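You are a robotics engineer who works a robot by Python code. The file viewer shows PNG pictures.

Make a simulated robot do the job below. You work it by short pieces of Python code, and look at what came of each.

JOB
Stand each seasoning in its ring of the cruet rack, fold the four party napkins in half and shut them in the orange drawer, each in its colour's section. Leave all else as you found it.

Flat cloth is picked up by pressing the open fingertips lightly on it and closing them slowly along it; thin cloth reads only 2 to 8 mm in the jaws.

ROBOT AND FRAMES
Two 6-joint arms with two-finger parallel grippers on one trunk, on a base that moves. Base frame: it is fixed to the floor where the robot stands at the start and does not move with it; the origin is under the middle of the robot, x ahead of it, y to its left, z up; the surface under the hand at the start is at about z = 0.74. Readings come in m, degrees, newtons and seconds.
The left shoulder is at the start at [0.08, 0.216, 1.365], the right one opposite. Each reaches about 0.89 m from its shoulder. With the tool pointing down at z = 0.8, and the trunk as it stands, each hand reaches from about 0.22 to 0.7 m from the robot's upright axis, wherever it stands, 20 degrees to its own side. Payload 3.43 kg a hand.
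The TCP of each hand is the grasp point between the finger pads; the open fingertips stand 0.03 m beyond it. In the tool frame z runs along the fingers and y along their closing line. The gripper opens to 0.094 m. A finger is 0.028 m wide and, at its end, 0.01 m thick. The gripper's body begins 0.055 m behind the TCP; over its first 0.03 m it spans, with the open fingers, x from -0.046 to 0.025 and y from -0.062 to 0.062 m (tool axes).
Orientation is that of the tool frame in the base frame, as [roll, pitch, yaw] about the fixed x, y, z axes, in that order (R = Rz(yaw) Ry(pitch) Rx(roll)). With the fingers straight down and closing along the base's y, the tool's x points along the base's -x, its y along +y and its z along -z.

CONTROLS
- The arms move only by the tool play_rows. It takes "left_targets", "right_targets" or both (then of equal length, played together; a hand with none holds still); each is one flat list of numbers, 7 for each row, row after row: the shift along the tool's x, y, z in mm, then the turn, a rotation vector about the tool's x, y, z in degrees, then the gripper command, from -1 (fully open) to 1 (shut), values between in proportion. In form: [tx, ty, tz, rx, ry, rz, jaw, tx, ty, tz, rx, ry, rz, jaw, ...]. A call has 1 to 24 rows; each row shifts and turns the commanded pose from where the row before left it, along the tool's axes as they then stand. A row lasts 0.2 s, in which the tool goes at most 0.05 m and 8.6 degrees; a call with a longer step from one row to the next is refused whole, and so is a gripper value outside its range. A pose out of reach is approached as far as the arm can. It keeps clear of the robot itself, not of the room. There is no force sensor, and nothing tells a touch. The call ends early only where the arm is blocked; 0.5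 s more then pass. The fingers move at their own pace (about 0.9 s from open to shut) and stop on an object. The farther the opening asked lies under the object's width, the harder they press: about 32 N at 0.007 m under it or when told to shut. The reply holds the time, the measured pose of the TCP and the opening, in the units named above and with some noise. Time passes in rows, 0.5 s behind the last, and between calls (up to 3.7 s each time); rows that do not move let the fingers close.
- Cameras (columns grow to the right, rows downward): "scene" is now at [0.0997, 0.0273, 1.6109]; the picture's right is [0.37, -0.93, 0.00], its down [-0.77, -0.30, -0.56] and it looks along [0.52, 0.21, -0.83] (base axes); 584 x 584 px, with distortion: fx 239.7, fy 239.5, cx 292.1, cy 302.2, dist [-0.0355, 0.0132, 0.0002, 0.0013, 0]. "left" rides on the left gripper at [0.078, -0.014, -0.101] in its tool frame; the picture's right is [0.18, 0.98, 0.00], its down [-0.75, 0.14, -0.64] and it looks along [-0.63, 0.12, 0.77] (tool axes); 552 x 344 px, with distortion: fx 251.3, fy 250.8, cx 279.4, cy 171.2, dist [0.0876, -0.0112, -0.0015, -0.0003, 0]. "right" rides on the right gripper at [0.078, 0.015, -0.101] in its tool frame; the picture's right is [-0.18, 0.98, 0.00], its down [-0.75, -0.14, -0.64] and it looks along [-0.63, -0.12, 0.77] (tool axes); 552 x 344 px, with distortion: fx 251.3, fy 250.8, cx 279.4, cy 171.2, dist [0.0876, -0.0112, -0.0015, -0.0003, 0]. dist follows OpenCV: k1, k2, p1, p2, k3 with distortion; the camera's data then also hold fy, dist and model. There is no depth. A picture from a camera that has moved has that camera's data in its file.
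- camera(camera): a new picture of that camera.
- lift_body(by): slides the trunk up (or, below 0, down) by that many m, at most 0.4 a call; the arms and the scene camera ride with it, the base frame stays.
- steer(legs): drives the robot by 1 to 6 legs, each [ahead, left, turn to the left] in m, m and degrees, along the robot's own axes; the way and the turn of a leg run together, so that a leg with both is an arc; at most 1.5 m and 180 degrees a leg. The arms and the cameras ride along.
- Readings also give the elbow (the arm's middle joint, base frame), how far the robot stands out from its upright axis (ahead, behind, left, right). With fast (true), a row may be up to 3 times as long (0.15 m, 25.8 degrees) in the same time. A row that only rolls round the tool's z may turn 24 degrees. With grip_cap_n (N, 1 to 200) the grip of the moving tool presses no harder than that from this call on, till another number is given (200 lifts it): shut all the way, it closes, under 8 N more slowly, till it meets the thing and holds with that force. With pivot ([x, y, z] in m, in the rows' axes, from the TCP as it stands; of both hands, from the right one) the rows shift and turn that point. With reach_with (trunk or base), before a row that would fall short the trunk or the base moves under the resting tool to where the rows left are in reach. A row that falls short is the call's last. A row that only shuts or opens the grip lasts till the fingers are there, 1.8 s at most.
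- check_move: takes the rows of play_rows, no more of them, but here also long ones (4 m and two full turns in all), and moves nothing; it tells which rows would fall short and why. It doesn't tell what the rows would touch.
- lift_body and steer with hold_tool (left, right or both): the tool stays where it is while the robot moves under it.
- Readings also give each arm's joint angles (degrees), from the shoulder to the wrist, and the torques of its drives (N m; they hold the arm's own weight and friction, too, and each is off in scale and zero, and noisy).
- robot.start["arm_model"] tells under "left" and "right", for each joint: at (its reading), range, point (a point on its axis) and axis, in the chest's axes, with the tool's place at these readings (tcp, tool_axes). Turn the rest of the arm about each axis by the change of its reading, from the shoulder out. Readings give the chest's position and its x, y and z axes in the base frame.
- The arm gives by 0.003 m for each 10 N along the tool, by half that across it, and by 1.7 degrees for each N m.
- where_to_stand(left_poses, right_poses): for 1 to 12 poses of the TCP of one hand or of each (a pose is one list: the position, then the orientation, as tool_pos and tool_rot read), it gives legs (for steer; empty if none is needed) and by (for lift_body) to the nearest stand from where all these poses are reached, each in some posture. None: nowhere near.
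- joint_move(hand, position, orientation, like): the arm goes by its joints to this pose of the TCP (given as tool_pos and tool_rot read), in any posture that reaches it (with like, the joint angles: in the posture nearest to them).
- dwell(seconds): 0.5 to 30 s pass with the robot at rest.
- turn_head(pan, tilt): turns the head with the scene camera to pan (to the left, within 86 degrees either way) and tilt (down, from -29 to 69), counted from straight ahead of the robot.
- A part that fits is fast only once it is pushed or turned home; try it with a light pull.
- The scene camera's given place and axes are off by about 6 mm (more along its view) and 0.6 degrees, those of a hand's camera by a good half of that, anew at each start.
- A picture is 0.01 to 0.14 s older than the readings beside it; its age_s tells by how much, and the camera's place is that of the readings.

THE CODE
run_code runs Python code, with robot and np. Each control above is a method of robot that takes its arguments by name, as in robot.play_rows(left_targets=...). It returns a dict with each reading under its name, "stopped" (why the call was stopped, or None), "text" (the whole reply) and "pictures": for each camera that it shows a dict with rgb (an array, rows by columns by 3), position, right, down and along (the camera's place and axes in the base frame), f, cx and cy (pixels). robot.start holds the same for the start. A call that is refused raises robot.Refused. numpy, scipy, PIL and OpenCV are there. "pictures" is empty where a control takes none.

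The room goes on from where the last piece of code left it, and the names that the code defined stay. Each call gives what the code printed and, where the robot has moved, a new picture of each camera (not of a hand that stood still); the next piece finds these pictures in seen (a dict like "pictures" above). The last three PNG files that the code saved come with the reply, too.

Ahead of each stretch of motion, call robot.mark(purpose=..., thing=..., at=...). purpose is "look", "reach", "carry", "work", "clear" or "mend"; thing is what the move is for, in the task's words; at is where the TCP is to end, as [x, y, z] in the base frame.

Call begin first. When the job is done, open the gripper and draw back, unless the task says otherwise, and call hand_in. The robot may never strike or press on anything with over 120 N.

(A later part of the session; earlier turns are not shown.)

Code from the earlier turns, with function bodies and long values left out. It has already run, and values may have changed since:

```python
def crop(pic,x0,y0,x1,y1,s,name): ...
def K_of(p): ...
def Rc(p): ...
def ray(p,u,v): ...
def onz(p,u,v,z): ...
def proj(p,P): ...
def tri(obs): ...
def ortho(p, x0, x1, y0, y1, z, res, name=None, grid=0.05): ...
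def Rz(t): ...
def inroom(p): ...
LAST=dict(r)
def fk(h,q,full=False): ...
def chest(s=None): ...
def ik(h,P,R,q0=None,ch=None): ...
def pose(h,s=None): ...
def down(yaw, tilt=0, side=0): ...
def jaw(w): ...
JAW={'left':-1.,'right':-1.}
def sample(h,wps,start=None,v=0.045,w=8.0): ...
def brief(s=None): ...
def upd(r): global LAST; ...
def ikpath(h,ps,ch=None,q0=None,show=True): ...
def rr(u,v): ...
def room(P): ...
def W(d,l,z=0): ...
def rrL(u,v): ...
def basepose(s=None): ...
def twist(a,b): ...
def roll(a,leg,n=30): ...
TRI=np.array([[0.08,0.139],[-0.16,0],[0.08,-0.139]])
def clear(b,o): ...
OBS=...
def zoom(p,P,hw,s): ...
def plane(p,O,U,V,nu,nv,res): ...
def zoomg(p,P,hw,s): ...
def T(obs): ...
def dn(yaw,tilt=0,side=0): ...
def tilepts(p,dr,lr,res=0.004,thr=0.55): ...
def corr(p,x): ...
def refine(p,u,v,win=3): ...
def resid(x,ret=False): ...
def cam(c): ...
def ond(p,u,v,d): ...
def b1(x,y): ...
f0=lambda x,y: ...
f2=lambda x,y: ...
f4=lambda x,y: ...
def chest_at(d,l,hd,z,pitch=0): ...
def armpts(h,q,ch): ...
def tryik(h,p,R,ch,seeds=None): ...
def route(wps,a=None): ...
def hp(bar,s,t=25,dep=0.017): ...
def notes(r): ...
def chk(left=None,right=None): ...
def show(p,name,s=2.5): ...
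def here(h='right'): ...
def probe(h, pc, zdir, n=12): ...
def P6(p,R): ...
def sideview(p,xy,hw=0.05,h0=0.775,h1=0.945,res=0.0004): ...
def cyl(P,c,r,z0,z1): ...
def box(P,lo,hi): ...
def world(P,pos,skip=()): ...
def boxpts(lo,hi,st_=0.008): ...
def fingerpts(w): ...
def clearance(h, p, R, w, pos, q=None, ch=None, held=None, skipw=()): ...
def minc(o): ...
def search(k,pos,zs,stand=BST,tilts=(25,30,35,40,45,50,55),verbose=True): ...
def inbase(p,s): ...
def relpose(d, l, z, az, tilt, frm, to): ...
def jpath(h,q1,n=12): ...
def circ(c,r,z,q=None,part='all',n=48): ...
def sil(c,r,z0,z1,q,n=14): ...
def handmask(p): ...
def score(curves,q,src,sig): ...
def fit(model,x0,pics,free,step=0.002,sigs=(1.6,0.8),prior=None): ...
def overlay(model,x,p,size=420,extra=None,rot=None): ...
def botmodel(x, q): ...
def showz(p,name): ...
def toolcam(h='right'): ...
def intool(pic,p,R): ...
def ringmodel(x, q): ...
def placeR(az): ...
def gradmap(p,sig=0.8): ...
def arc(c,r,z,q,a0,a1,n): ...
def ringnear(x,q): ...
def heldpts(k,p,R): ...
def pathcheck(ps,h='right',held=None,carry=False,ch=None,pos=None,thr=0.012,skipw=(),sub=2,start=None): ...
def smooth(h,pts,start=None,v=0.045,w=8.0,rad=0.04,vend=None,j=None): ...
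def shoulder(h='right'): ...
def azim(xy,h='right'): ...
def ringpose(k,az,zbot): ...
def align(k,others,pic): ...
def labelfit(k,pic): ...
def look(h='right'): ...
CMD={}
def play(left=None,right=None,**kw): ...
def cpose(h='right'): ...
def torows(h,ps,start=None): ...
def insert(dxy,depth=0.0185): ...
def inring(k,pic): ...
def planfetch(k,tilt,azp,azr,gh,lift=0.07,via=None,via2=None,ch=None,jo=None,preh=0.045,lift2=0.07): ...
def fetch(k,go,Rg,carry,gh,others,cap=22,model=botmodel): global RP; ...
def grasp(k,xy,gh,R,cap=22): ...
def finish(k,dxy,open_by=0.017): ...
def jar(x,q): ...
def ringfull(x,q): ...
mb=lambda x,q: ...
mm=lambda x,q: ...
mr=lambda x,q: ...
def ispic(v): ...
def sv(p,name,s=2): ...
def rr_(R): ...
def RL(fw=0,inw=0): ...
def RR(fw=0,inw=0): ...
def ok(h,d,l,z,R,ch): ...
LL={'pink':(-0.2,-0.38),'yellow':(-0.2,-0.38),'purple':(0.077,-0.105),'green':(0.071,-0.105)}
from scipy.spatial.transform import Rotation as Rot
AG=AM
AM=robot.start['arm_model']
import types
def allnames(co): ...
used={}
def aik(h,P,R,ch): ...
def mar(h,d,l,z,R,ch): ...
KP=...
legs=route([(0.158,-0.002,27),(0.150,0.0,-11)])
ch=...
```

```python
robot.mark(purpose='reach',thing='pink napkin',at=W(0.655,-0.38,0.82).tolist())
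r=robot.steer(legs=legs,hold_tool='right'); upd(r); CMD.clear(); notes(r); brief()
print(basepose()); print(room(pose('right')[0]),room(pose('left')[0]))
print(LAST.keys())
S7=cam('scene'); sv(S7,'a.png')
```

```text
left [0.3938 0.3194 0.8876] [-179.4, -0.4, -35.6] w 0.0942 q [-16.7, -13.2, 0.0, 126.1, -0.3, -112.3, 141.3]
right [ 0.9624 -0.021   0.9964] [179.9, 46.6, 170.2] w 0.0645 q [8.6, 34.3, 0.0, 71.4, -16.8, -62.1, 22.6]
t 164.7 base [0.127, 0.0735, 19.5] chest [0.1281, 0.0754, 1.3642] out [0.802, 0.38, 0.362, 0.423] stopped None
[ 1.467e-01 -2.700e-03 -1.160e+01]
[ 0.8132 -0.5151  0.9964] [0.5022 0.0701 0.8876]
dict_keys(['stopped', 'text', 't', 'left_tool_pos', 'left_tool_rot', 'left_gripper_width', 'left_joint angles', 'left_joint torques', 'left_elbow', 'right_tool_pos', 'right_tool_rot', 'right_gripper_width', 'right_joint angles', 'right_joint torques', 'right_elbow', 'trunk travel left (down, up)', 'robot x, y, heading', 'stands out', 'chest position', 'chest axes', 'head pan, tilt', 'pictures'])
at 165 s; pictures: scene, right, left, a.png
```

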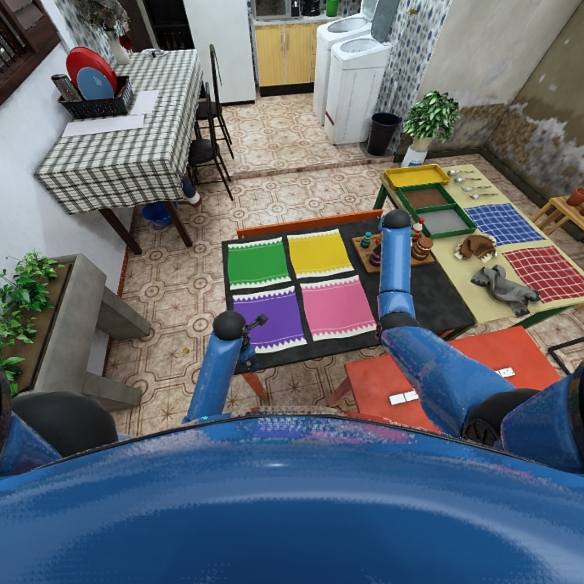

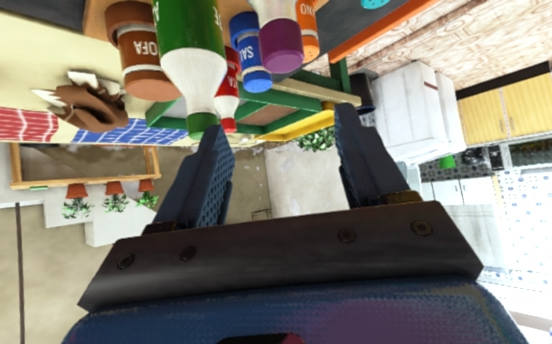

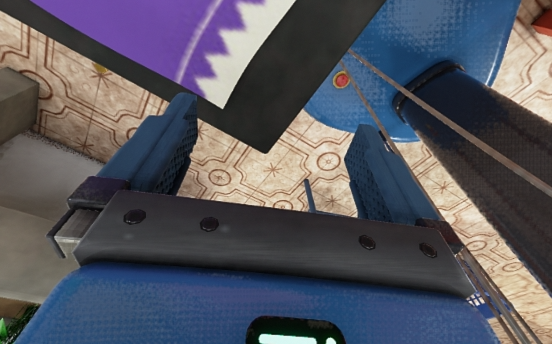

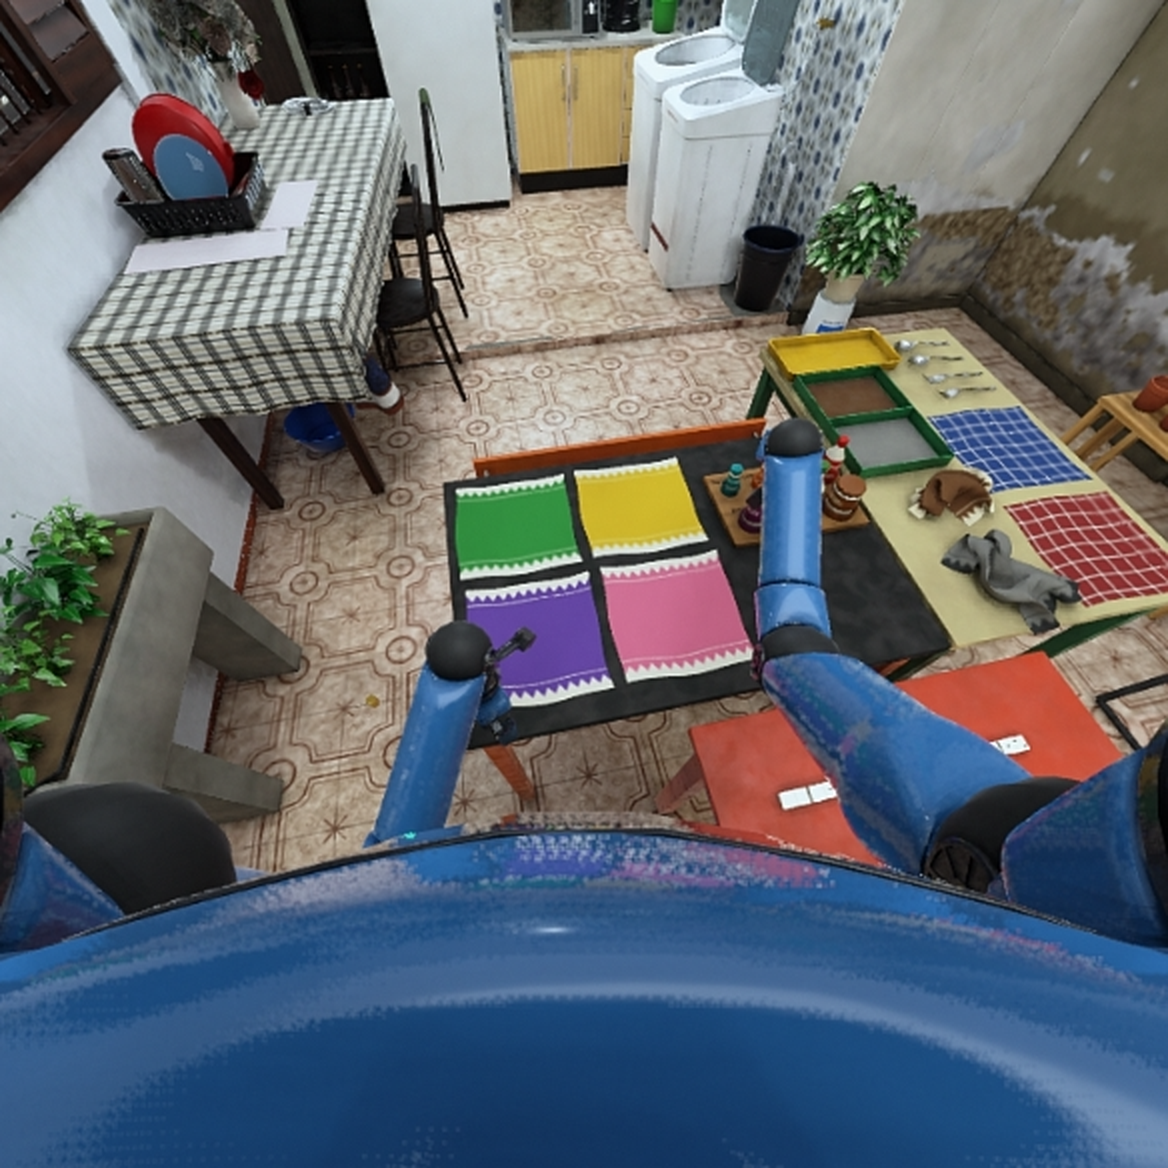

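```python
ortho(inroom(S7),0.42,1.22,-0.82,0.2,0.793,0.001,'a.png',0.05);
```

```text
at 165 s; pictures: a.png
```

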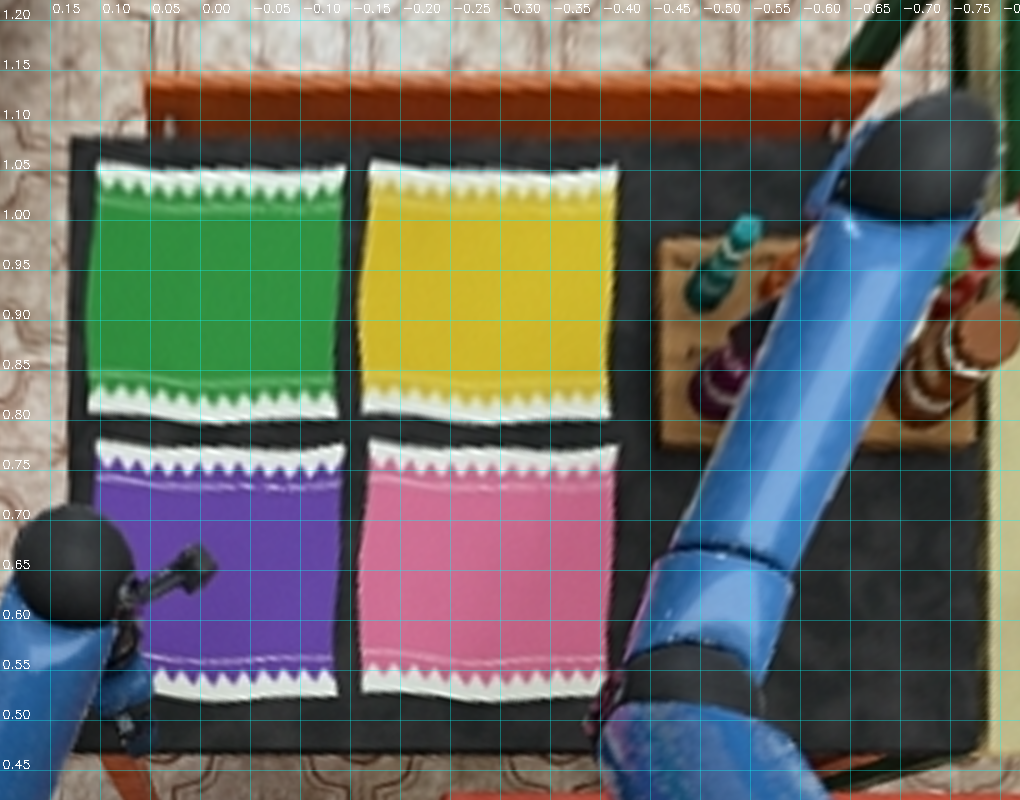

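```python
from scipy.interpolate import PchipInterpolator
print(JAW, jaw(0.058), jaw(0.0))
def chnow():
    return (np.array(LAST['chest position']),np.array(LAST['chest axes']).T)
def params(h):
    """(d,l,z,yaw,tilt,side) of the commanded pose"""
    p,R=cpose(h)[:2]
    from scipy.optimize import least_squares
    best=None
    for y0 in (-135,-45,45,135):
        f=lambda x: Rot.from_matrix(dn(*x).T@R).as_rotvec()
        s_=least_squares(f,[y0,5,0])
        if abs(s_.x[1])<90 and abs(s_.x[2])<90 and (best is None or s_.cost<best.cost): best=s_
    x=best.x; x[0]=(x[0]+180)%360-180
    return np.r_[room(p),x]
def traj(ts,vals):
    """ts: row numbers (first 0); vals: rows of (d,l,z,yaw,tilt,side,opening) -> list of (p,R,jaw)"""
    f=PchipInterpolator(ts,np.array(vals,float),axis=0); out=[]
    for i in range(1,int(ts[-1])+1):
        v=f(i); out.append((W(*v[:3]),dn(*v[3:6]),float(np.clip(jaw(v[6]),-1,1))))
    return out
def audit(h,ps,ch=None,start=None):
    ch=ch or chnow(); p0,R0=(start or cpose(h))[:2]; ms=ma=0; worst=(99,0,0); qs=[]
    for i,(p,R,j) in enumerate(ps):
        ms=max(ms,np.linalg.norm(p-p0)); ma=max(ma,np.degrees(Rot.from_matrix(R0.T@R).magnitude())); p0,R0=p,R
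        q,mg=aik(h,p,R,ch); qs.append(q)
        if mg.min()<worst[0]: worst=(round(float(mg.min()),1),'q%d'%(mg.argmin()+1),i)
    print(h,len(ps),'rows; step %.3f m %.1f deg; margin'%(ms,ma),worst,'end q',np.round(qs[-1]))
    return np.array(qs)
print(np.round(params('left'),3),np.round(params('right'),3))
print(np.round(chnow()[1],3))
L0=params('left'); R0=params('right')
pl=traj([0,12,24],[[*L0,0.094],[0.60,-0.06,0.895,L0[3]-101,2,0,0.075],[0.652,-0.193,0.858,-90+1,6,0,0.058]])
pr=traj([0,7,15,24],[[*R0,0.0645],[0.73,-0.43,0.985,-8,32,0,0.06],[0.665,-0.38,0.915,42,14,0,0.058],[0.649,-0.373,0.858,90,0,0,0.058]])
audit('left',pl); audit('right',pr)
print(pathcheck(pr,'right',thr=0.025))
```

```text
{'left': -1.0, 'right': -0.3694267515923566} -0.23142250530785557 1.0
[ 5.02000e-01  7.00000e-02  8.88000e-01  1.13304e+02 -4.00000e-01
 -6.00000e-01] [  0.813  -0.515   0.996 -40.827  46.6     0.069]
[[ 0.942 -0.334  0.   ]
 [ 0.334  0.942  0.   ]
 [-0.    -0.     1.   ]]
left 24 rows; step 0.015 m 8.5 deg; margin (0.7, 'q6', 4) end q [-32.  29.   0.  67.   4. -92. -45.]
right 24 rows; step 0.020 m 7.0 deg; margin (10.7, 'q6', 17) end q [   6.   22.    0.   79.    0. -101. -107.]
rows 24 ik 0.0 q2min 22 q4min 74.4 q6min -104 {}
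(np.True_, {})
at 165 s; pictures: none, as the robot has not moved
```

```python
pl=traj([0,12,24],[[*L0,0.094],[0.61,-0.07,0.882,(L0[3]-90)/2,0,0,0.075],[0.652,-0.193,0.85,-90,0,0,0.058]])
pr=traj([0,7,15,24],[[*R0,0.0645],[0.73,-0.43,0.985,-8,32,0,0.06],[0.665,-0.38,0.915,42,14,0,0.058],[0.649,-0.373,0.85,90,0,0,0.058]])
audit('left',pl); audit('right',pr)
robot.mark(purpose='reach',thing='pink napkin',at=W(0.649,-0.373,0.82).tolist())
r=play(left=pl,right=pr,grip_cap_n=22); brief()
print(np.round(params('left'),3),np.round(params('right'),3), room(pose('left')[0]),room(pose('right')[0]))
print(LAST['left_joint torques'],LAST['right_joint torques'])
HL1=cam('left'); HR1=cam('right'); show(HL1,'a.png'); show(HR1,'b.png')
```

```text
left 24 rows; step 0.017 m 8.5 deg; margin (2.1, 'q6', 2) end q [-34.  32.   0.  60.  -0. -93. -45.]
right 24 rows; step 0.020 m 7.0 deg; margin (11.0, 'q6', 16) end q [   6.   22.    0.   78.    0.  -99. -107.]
left [0.659  0.1687 0.8496] [-179.9, -0.3, 121.4] w 0.0578 q [-34.2, 32.9, 0.0, 59.3, -0.1, -92.5, -44.0]
right [0.7481 0.0155 0.8492] [-179.9, -0.1, -59.2] w 0.0584 q [5.6, 21.5, 0.0, 77.6, -0.1, -98.9, -106.9]
t 170.7 base [0.127, 0.0735, 19.5] chest [0.1284, 0.0752, 1.3642] out [0.617, 0.38, 0.362, 0.377] stopped None
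[  0.652  -0.193   0.85  -90.      0.     -0.   ] [ 0.649 -0.373  0.85  90.     0.    -0.   ] [ 0.6514 -0.1959  0.8496] [ 0.6486 -0.3731  0.8492]
[-0.17, 19.46, -0.52, 6.48, -0.01, -0.04, 0.01] [-0.39, 16.59, -0.57, 6.18, 0.03, 0.11, 0.01]
at 171 s; pictures: scene, right, left, a.png, b.png
```

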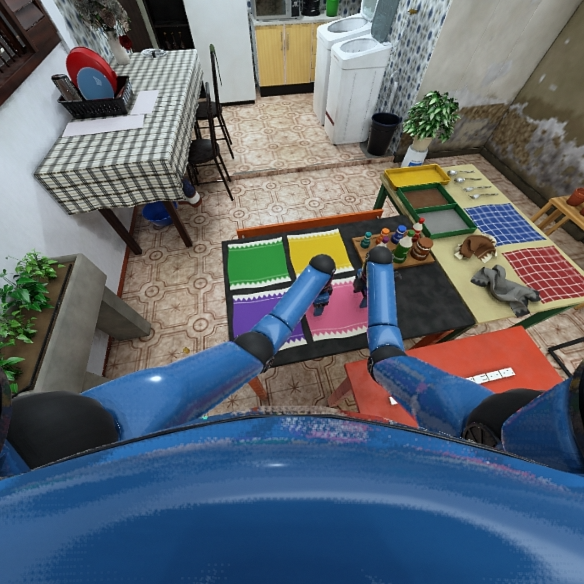

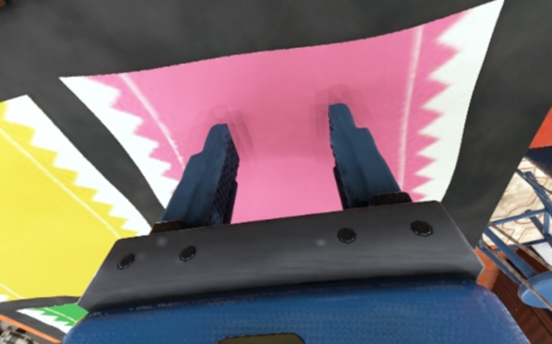

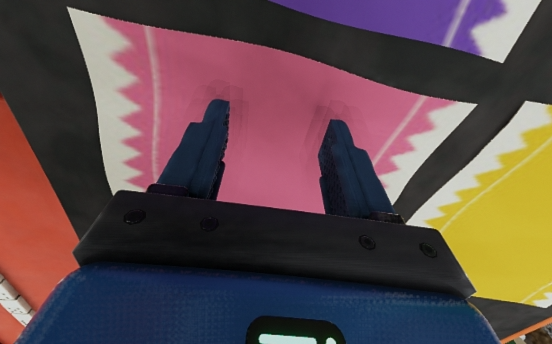

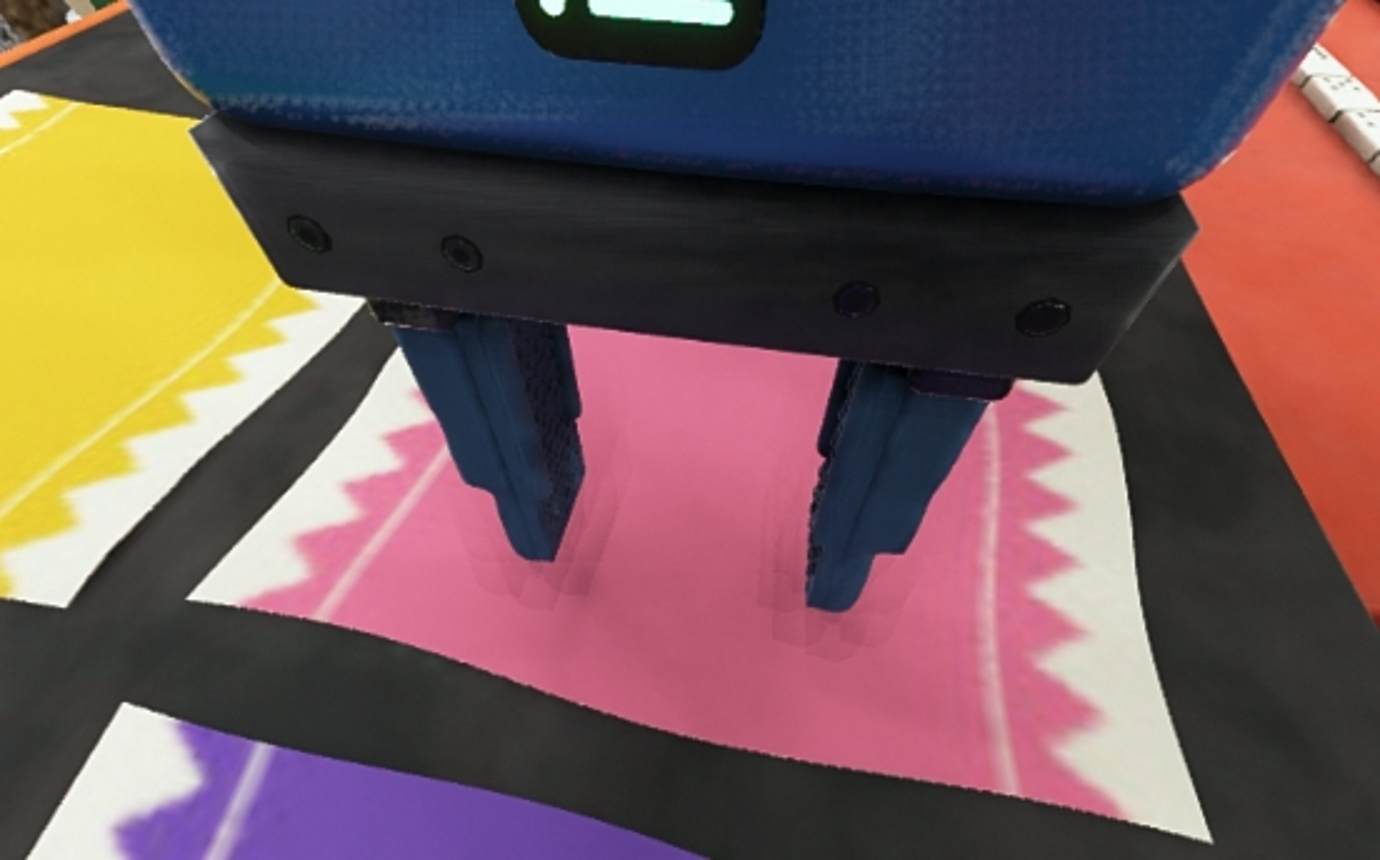

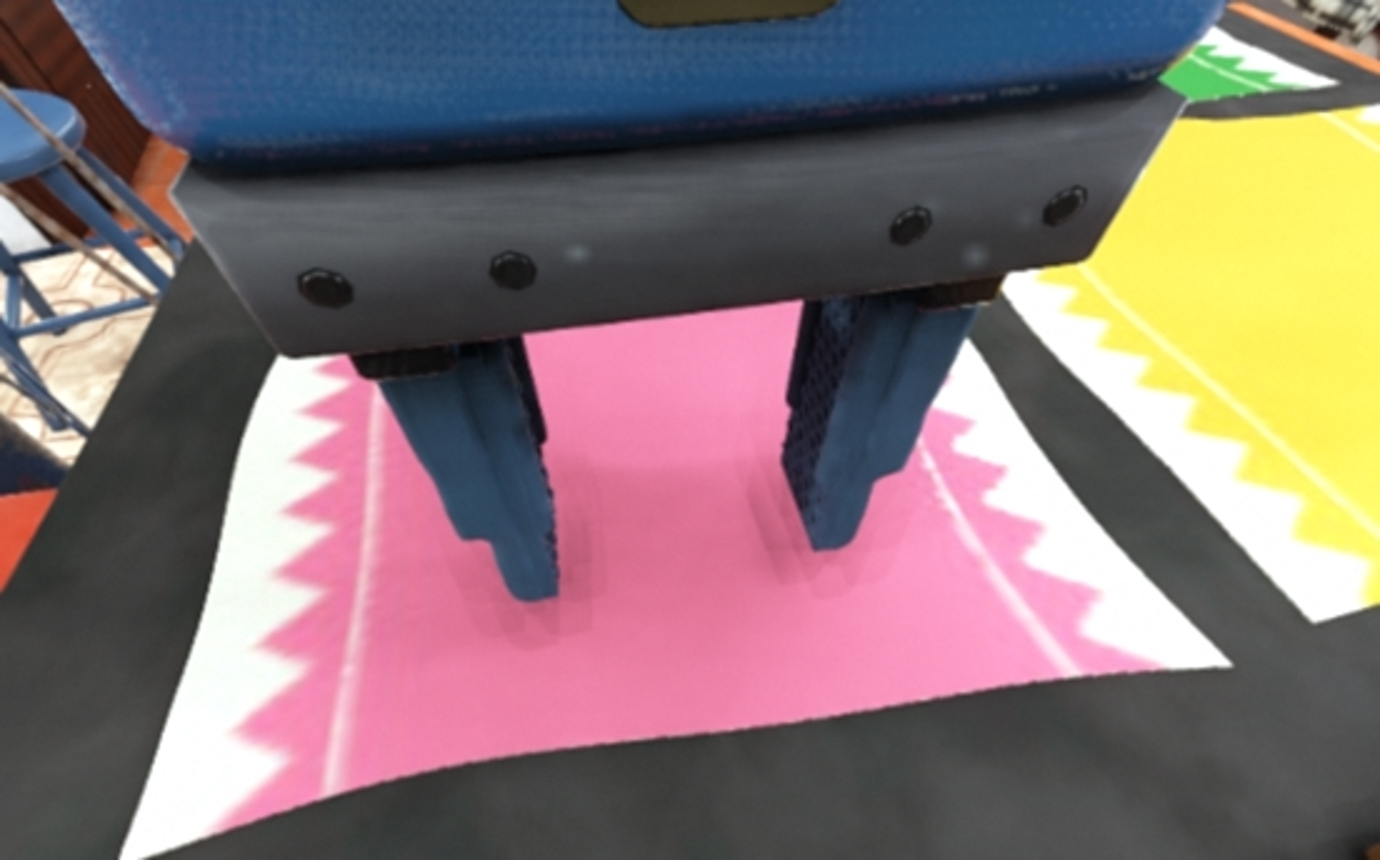

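```python
for z in (0.788,0.793):
    a_=room(onz(HL1,*rr(187,599),z)); b_=room(onz(HL1,*rr(1213,843),z)); m_=room(onz(HL1,*rr(640,720),z))
    c_=room(onz(HR1,*rr(1233,666),z)); d_=room(onz(HR1,*rr(118,866),z)); n_=room(onz(HR1,*rr(700,732),z))
    print(z,'L far',np.round(a_,4),'near',np.round(b_,4),'len',round(np.linalg.norm(a_-b_),4),'mid',np.round((a_+b_)/2,4),'edge',np.round(m_,3))
    print(z,'R far',np.round(c_,4),'near',np.round(d_,4),'len',round(np.linalg.norm(c_-d_),4),'mid',np.round((c_+d_)/2,4),'edge',np.round(n_,3))
# yellow's near-right corner, seen by the right hand; compare with scene
print(room(onz(HR1,*rr(1315,622),0.793)), room(onz(HL1,*rr(66,607),0.793)))
```

```text
0.788 L far [ 0.7813 -0.1708  0.788 ] near [ 0.5315 -0.1639  0.788 ] len 0.2499 mid [ 0.6564 -0.1674  0.788 ] edge [ 0.655 -0.162  0.788]
0.788 R far [ 0.7811 -0.4189  0.788 ] near [ 0.5247 -0.4106  0.788 ] len 0.2565 mid [ 0.6529 -0.4148  0.788 ] edge [ 0.647 -0.412  0.788]
0.793 L far [ 0.777  -0.1693  0.793 ] near [ 0.5347 -0.1626  0.793 ] len 0.2424 mid [ 0.6558 -0.1659  0.793 ] edge [ 0.655 -0.16   0.793]
0.793 R far [ 0.7767 -0.4199  0.793 ] near [ 0.528  -0.4118  0.793 ] len 0.2488 mid [ 0.6524 -0.4158  0.793 ] edge [ 0.647 -0.413  0.793]
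[ 0.8038 -0.4133  0.793 ] [ 0.804  -0.1628  0.793 ]
at 171 s; pictures: none, as the robot has not moved
```

```python
def tq(h): return np.array(LAST[h+'_joint torques'])
def st():
    return ' | '.join('%s z %.4f w %.4f tq %s'%(h[0],pose(h)[0][2],LAST[h+'_gripper_width'],np.round(tq(h)[[1,3,5]],2)) for h in('left','right'))
L0=params('left'); R0=params('right')
Lp=[0.655,-0.192,0.825,-90,0,0,0.058]; Rp=[0.651,-0.380,0.825,90,0,0,0.058]
r=play(left=traj([0,3],[[*L0,0.058],Lp]),right=traj([0,3],[[*R0,0.058],Rp])); print(st())
t0={h:tq(h) for h in('left','right')}; touch={'left':False,'right':False}
for i in range(5):
    if not touch['left']: Lp[2]-=0.002
    if not touch['right']: Rp[2]-=0.002
    r=play(left=[(W(*Lp[:3]),dn(*Lp[3:6]),jaw(0.058))],right=[(W(*Rp[:3]),dn(*Rp[3:6]),jaw(0.058))]); print(round(Lp[2],4),round(Rp[2],4),st())
    for h in touch: touch[h]=touch[h] or (t0[h][1]-tq(h)[1]>1.2)
    if all(touch.values()): break
```

```text
l z 0.8243 w 0.0578 tq [20.18  6.7   0.06] | r z 0.8251 w 0.0584 tq [16.24  6.44  0.  ]
0.823 0.823 l z 0.8229 w 0.0578 tq [19.95  6.76  0.05] | r z 0.8228 w 0.0584 tq [16.99  6.44  0.09]
0.821 0.821 l z 0.8211 w 0.0578 tq [19.75  6.23  0.07] | r z 0.8209 w 0.0584 tq [16.91  6.06  0.14]
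0.819 0.819 l z 0.8209 w 0.0578 tq [17.35  5.82  0.38] | r z 0.8207 w 0.0584 tq [15.17  5.12  0.11]
0.819 0.817 l z 0.8209 w 0.0578 tq [17.97  5.35 -0.05] | r z 0.8206 w 0.0582 tq [13.18  3.59  0.62]
at 174 s; pictures: scene, right, left
```

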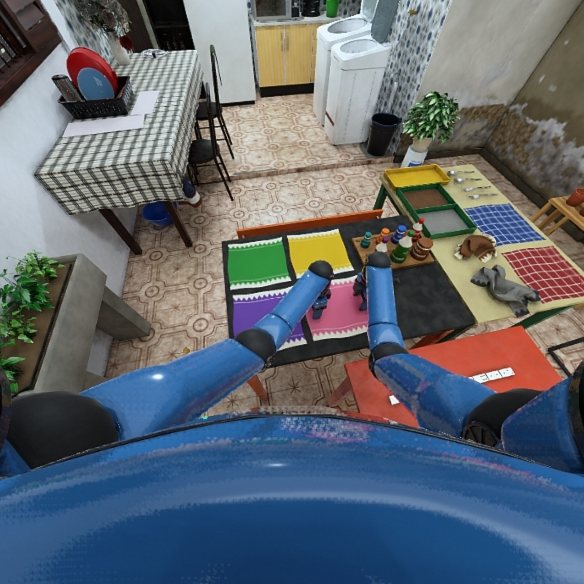

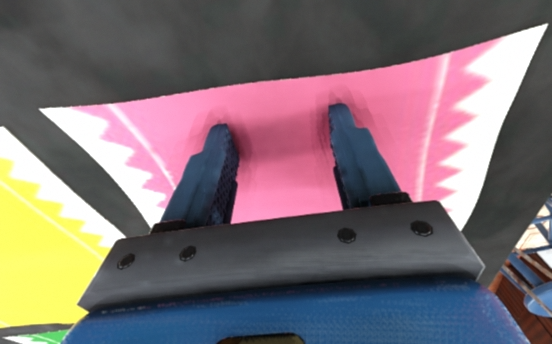

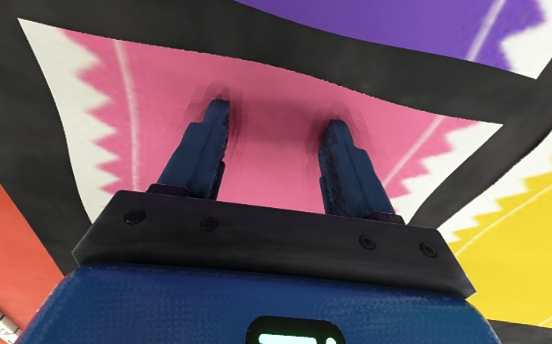

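```python
robot.mark(purpose='work',thing='pink napkin',at=W(0.651,-0.38,0.819).tolist())
Lp[2]=0.819; R1=list(Rp); R1[2]=0.819
pl=traj([0,8,10],[Lp,[*Lp[:6],0.0],[*Lp[:6],0.0]]); pr=traj([0,2,8,10],[Rp,[*R1[:6],0.0435],[*R1[:6],0.0],[*R1[:6],0.0]])
ws=list(np.linspace(0.058,0,9)[1:])+[0,0]
pl=[(p,R,float(jaw(w))) for (p,R,j),w in zip(pl,ws)]; pr=[(p,R,float(jaw(w))) for (p,R,j),w in zip(pr,ws)]
r=play(left=pl,right=pr); print(st())
show(cam('left'),'a.png'); show(cam('right'),'b.png'); S8=cam('scene'); crop(S8,210,200,430,370,5,'c.png')
```

```text
l z 0.8210 w 0.0021 tq [17.24  5.63 -0.15] | r z 0.8206 w 0.0022 tq [14.18  4.49  0.38]
at 182 s; pictures: scene, right, left, a.png, b.png, c.png
```

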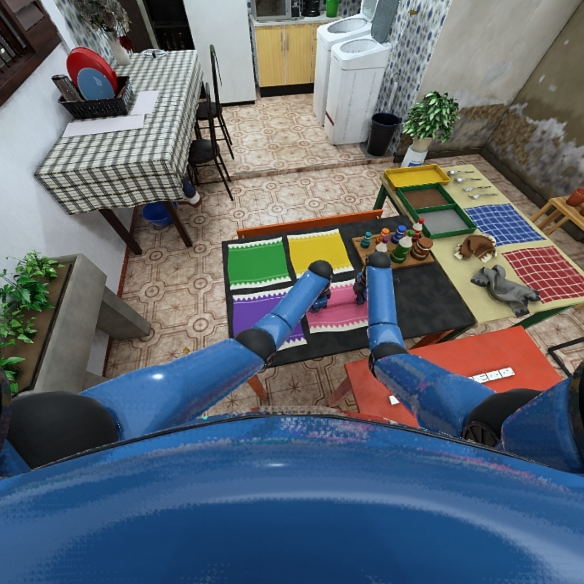

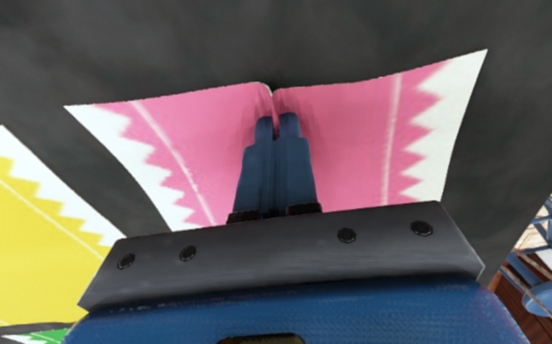

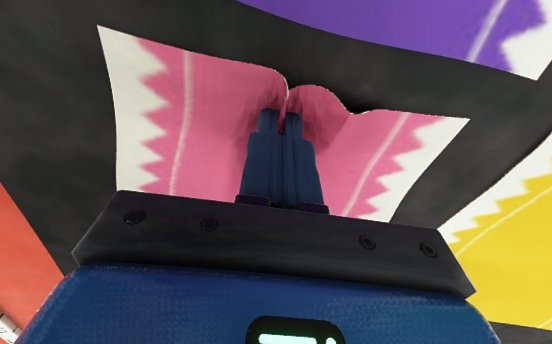

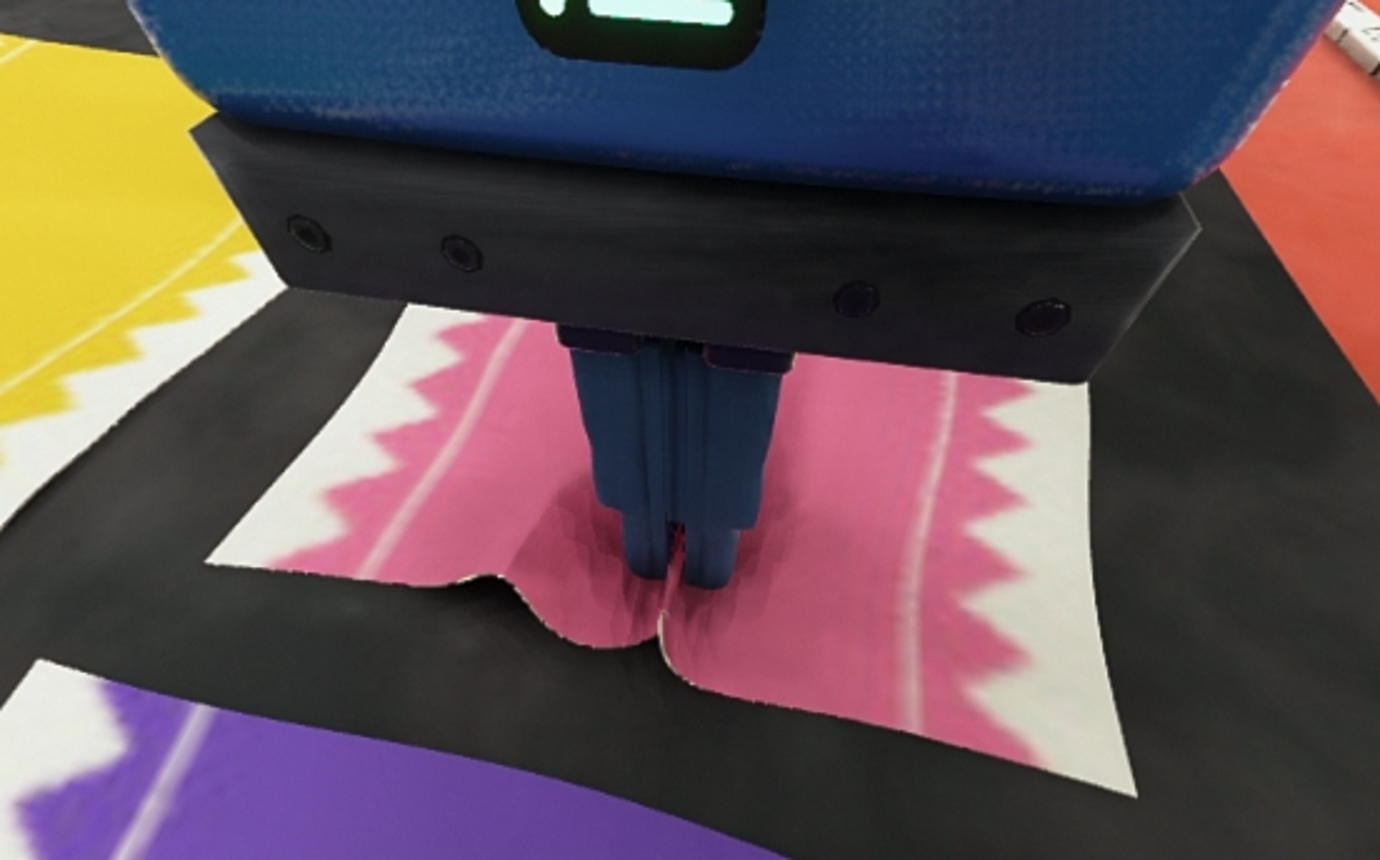

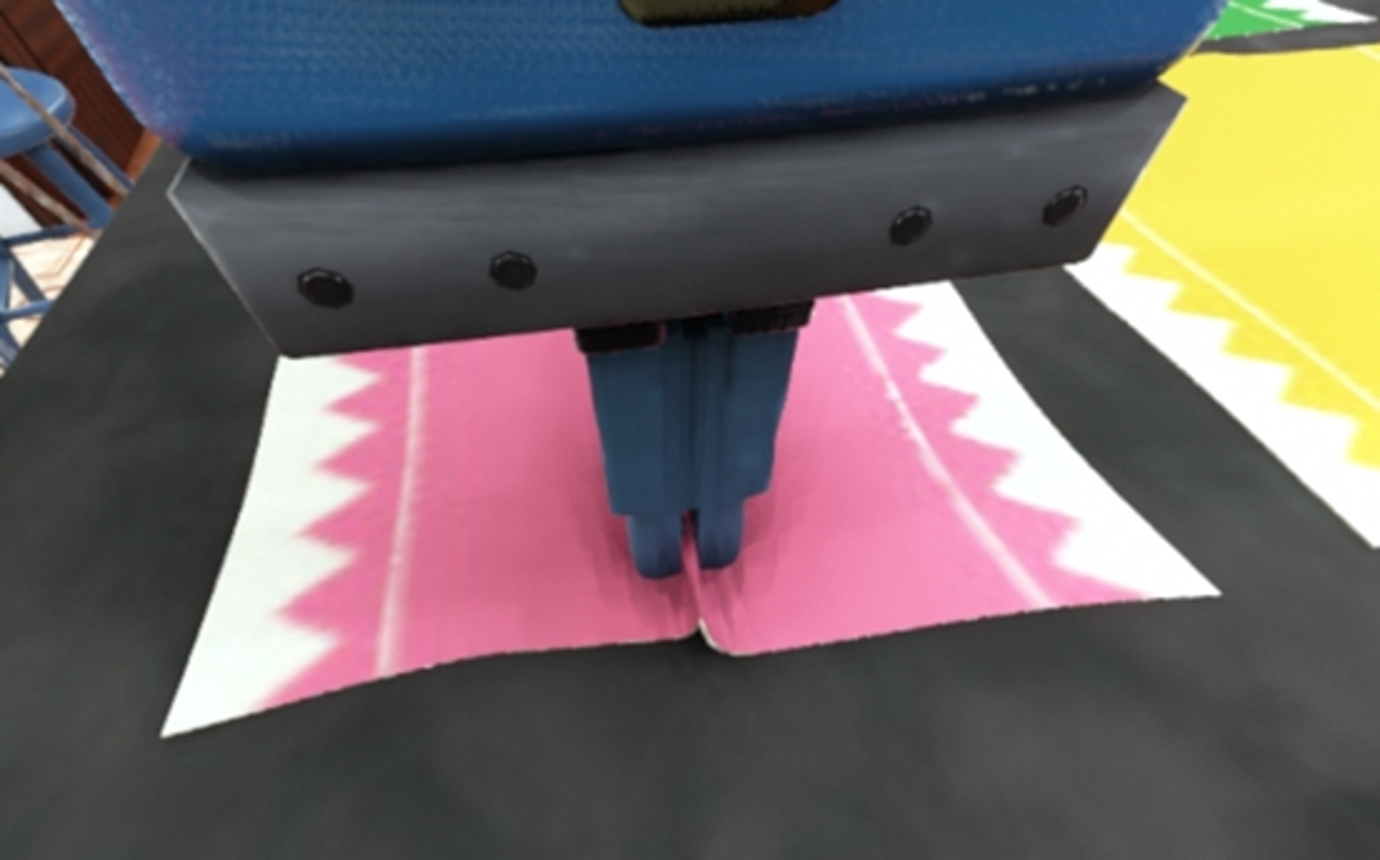

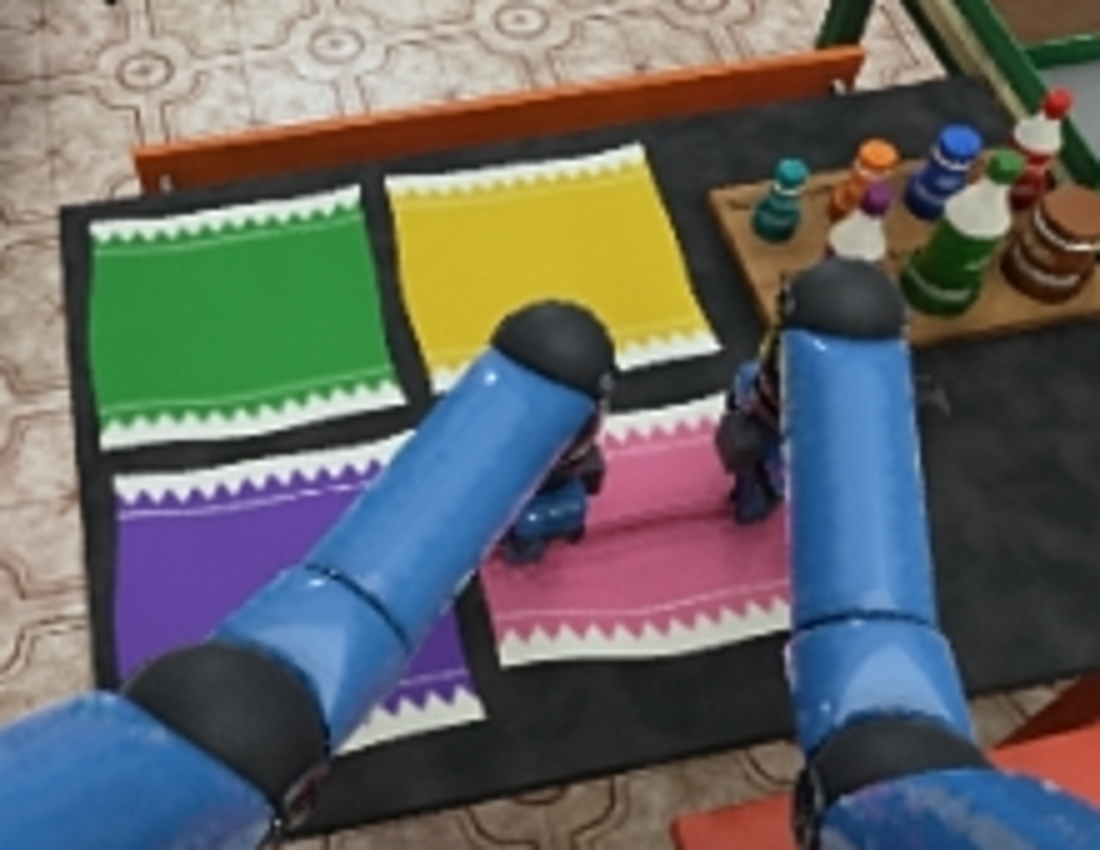

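```python
def two(ts,d,z,fw,w,lL,lR,dd=0.0,inL=0,inR=0):
    """two hands on a line along l; dd: left hand's extra d"""
    n=len(ts); g=lambda a: list(a) if np.ndim(a) else [a]*n
    d,z,fw,w,lL,lR,dd,inL,inR=map(g,(d,z,fw,w,lL,lR,dd,inL,inR))
    A_=traj(ts,[[d[i]+dd[i],lL[i],z[i],-90,inL[i],fw[i],w[i]] for i in range(n)])
    B_=traj(ts,[[d[i],lR[i],z[i],90,inR[i],-fw[i],w[i]] for i in range(n)])
    return A_,B_
pl,pr=two([0,4,8],[0.651,0.657,0.675],[0.819,0.875,0.938],[0,4,12],0,-0.192,-0.380,dd=0.004)
audit('left',pl); audit('right',pr)
robot.mark(purpose='work',thing='pink napkin',at=W(0.675,-0.38,0.938).tolist())
r=play(left=pl,right=pr); print(st())
show(cam('left'),'a.png'); show(cam('right'),'b.png'); S8=cam('scene'); crop(S8,210,200,430,370,5,'c.png')
```

```text
left 8 rows; step 0.017 m 2.4 deg; margin (7.5, 'q4', 0) end q [ -35.   31.    0.   77.   -9. -100.  -46.]
right 8 rows; step 0.017 m 2.4 deg; margin (12.4, 'q6', 7) end q [   7.   22.    0.   92.    4. -103. -107.]
l z 0.9391 w 0.0021 tq [19.62  6.67 -0.09] | r z 0.9377 w 0.0022 tq [17.35  6.02  0.39]
at 186 s; pictures: scene, right, left, a.png, b.png, c.png
```

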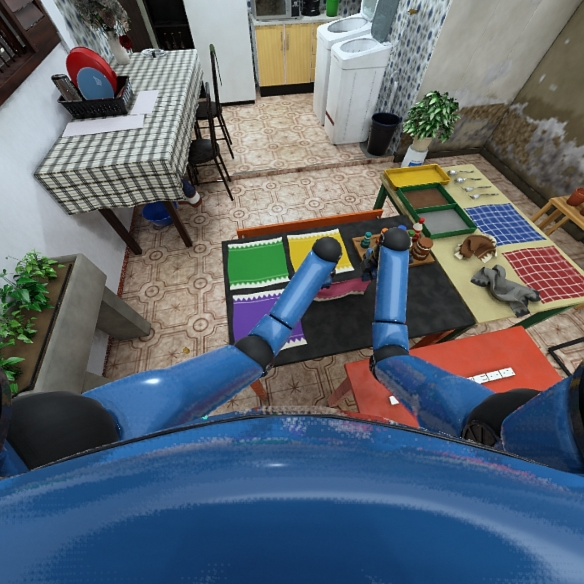

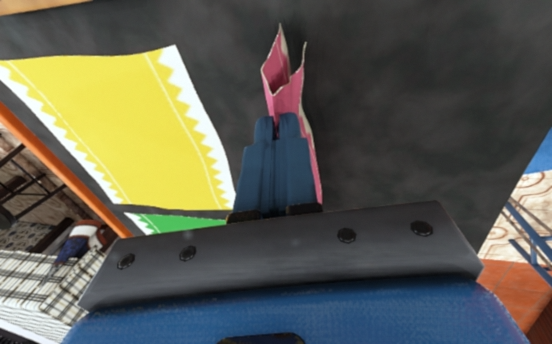

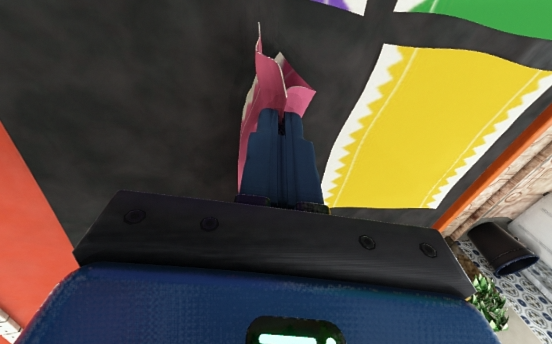

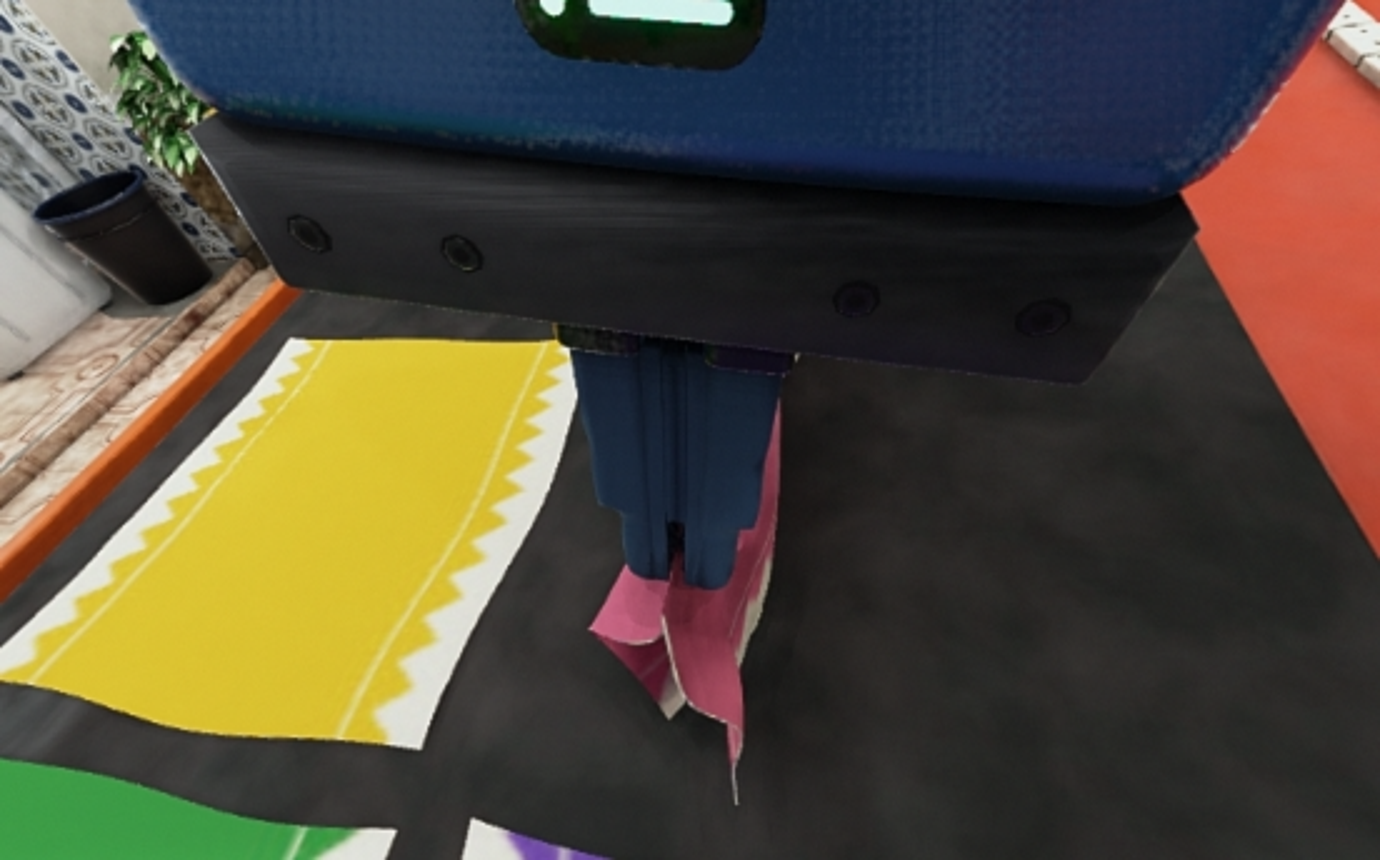

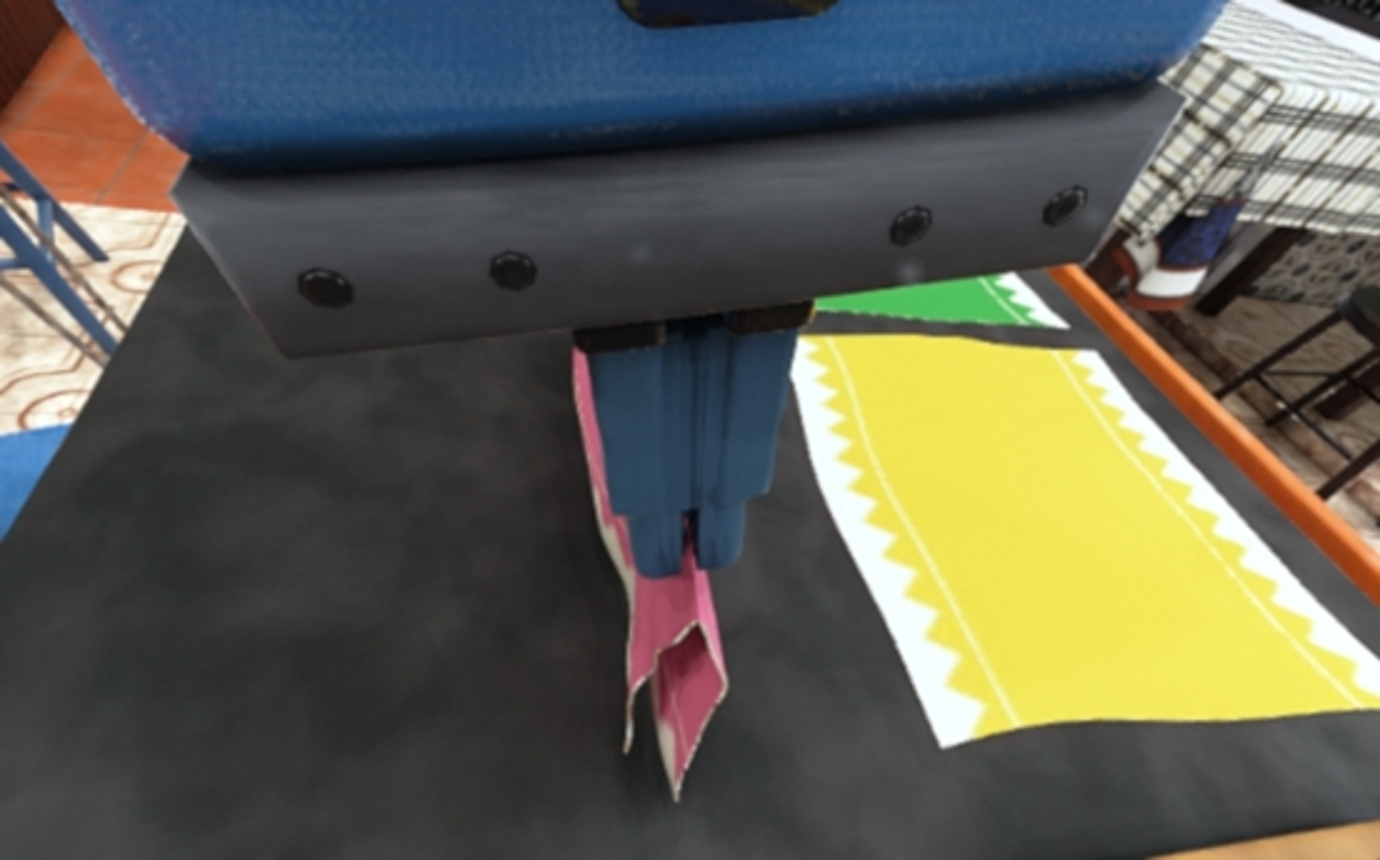

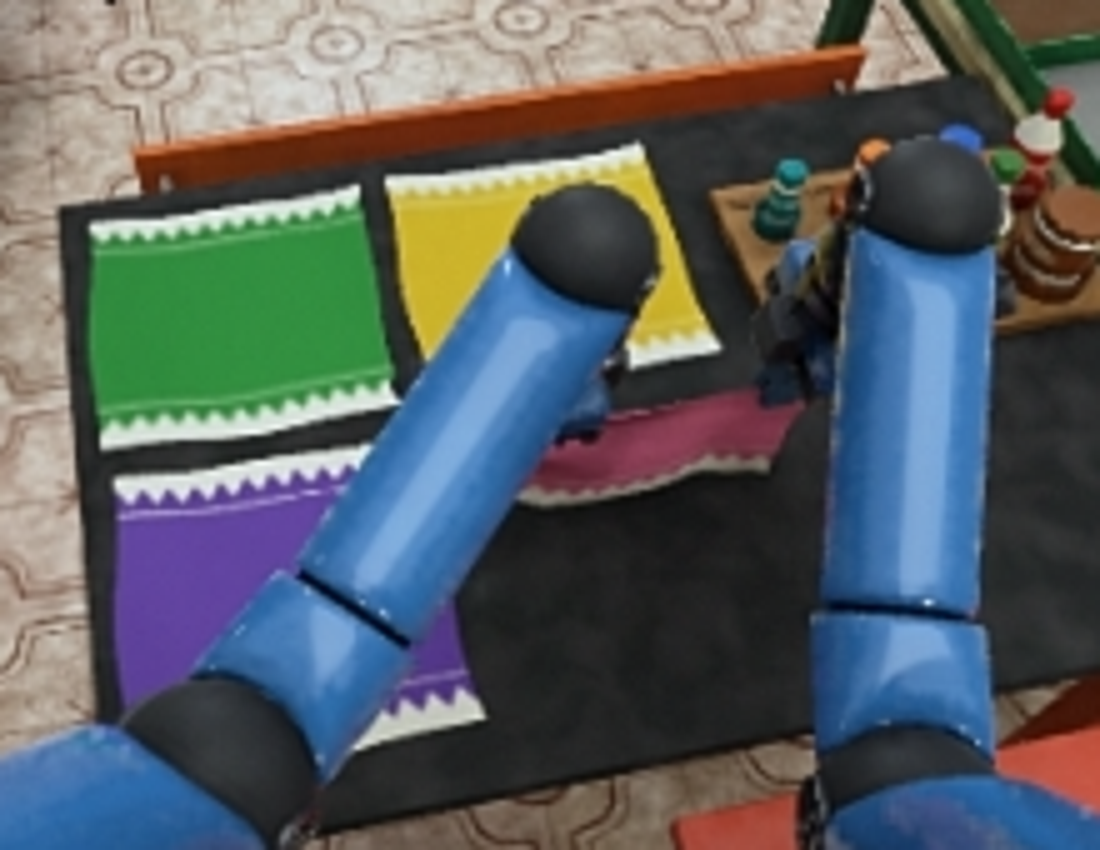

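```python
pl,pr=two([0,3,8,12],[0.675,0.648,0.565,0.512],[0.938,0.908,0.848,0.832],[12,14,19,22],0,[-0.192,-0.191,-0.190,-0.190],[-0.380,-0.381,-0.382,-0.382],dd=[0.004,0.003,0.0,0.0])
audit('left',pl); audit('right',pr)
robot.mark(purpose='work',thing='pink napkin',at=W(0.512,-0.382,0.832).tolist())
r=play(left=pl,right=pr); print(st())
show(cam('left'),'a.png'); show(cam('right'),'b.png'); S8=cam('scene'); crop(S8,210,200,430,370,5,'c.png')
```

```text
left 12 rows; step 0.023 m 1.1 deg; margin (16.2, 'q6', 0) end q [-55.  10.   0.  88. -20. -89. -25.]
right 12 rows; step 0.023 m 1.1 deg; margin (2.0, 'q2', 11) end q [  20.  -10.    0.  110.   11.  -82. -121.]
l z 0.8340 w 0.0021 tq [11.81  6.38 -0.67] | r z 0.8300 w 0.0022 tq [7.79 7.02 0.96]
at 188 s; pictures: scene, right, left, a.png, b.png, c.png
```

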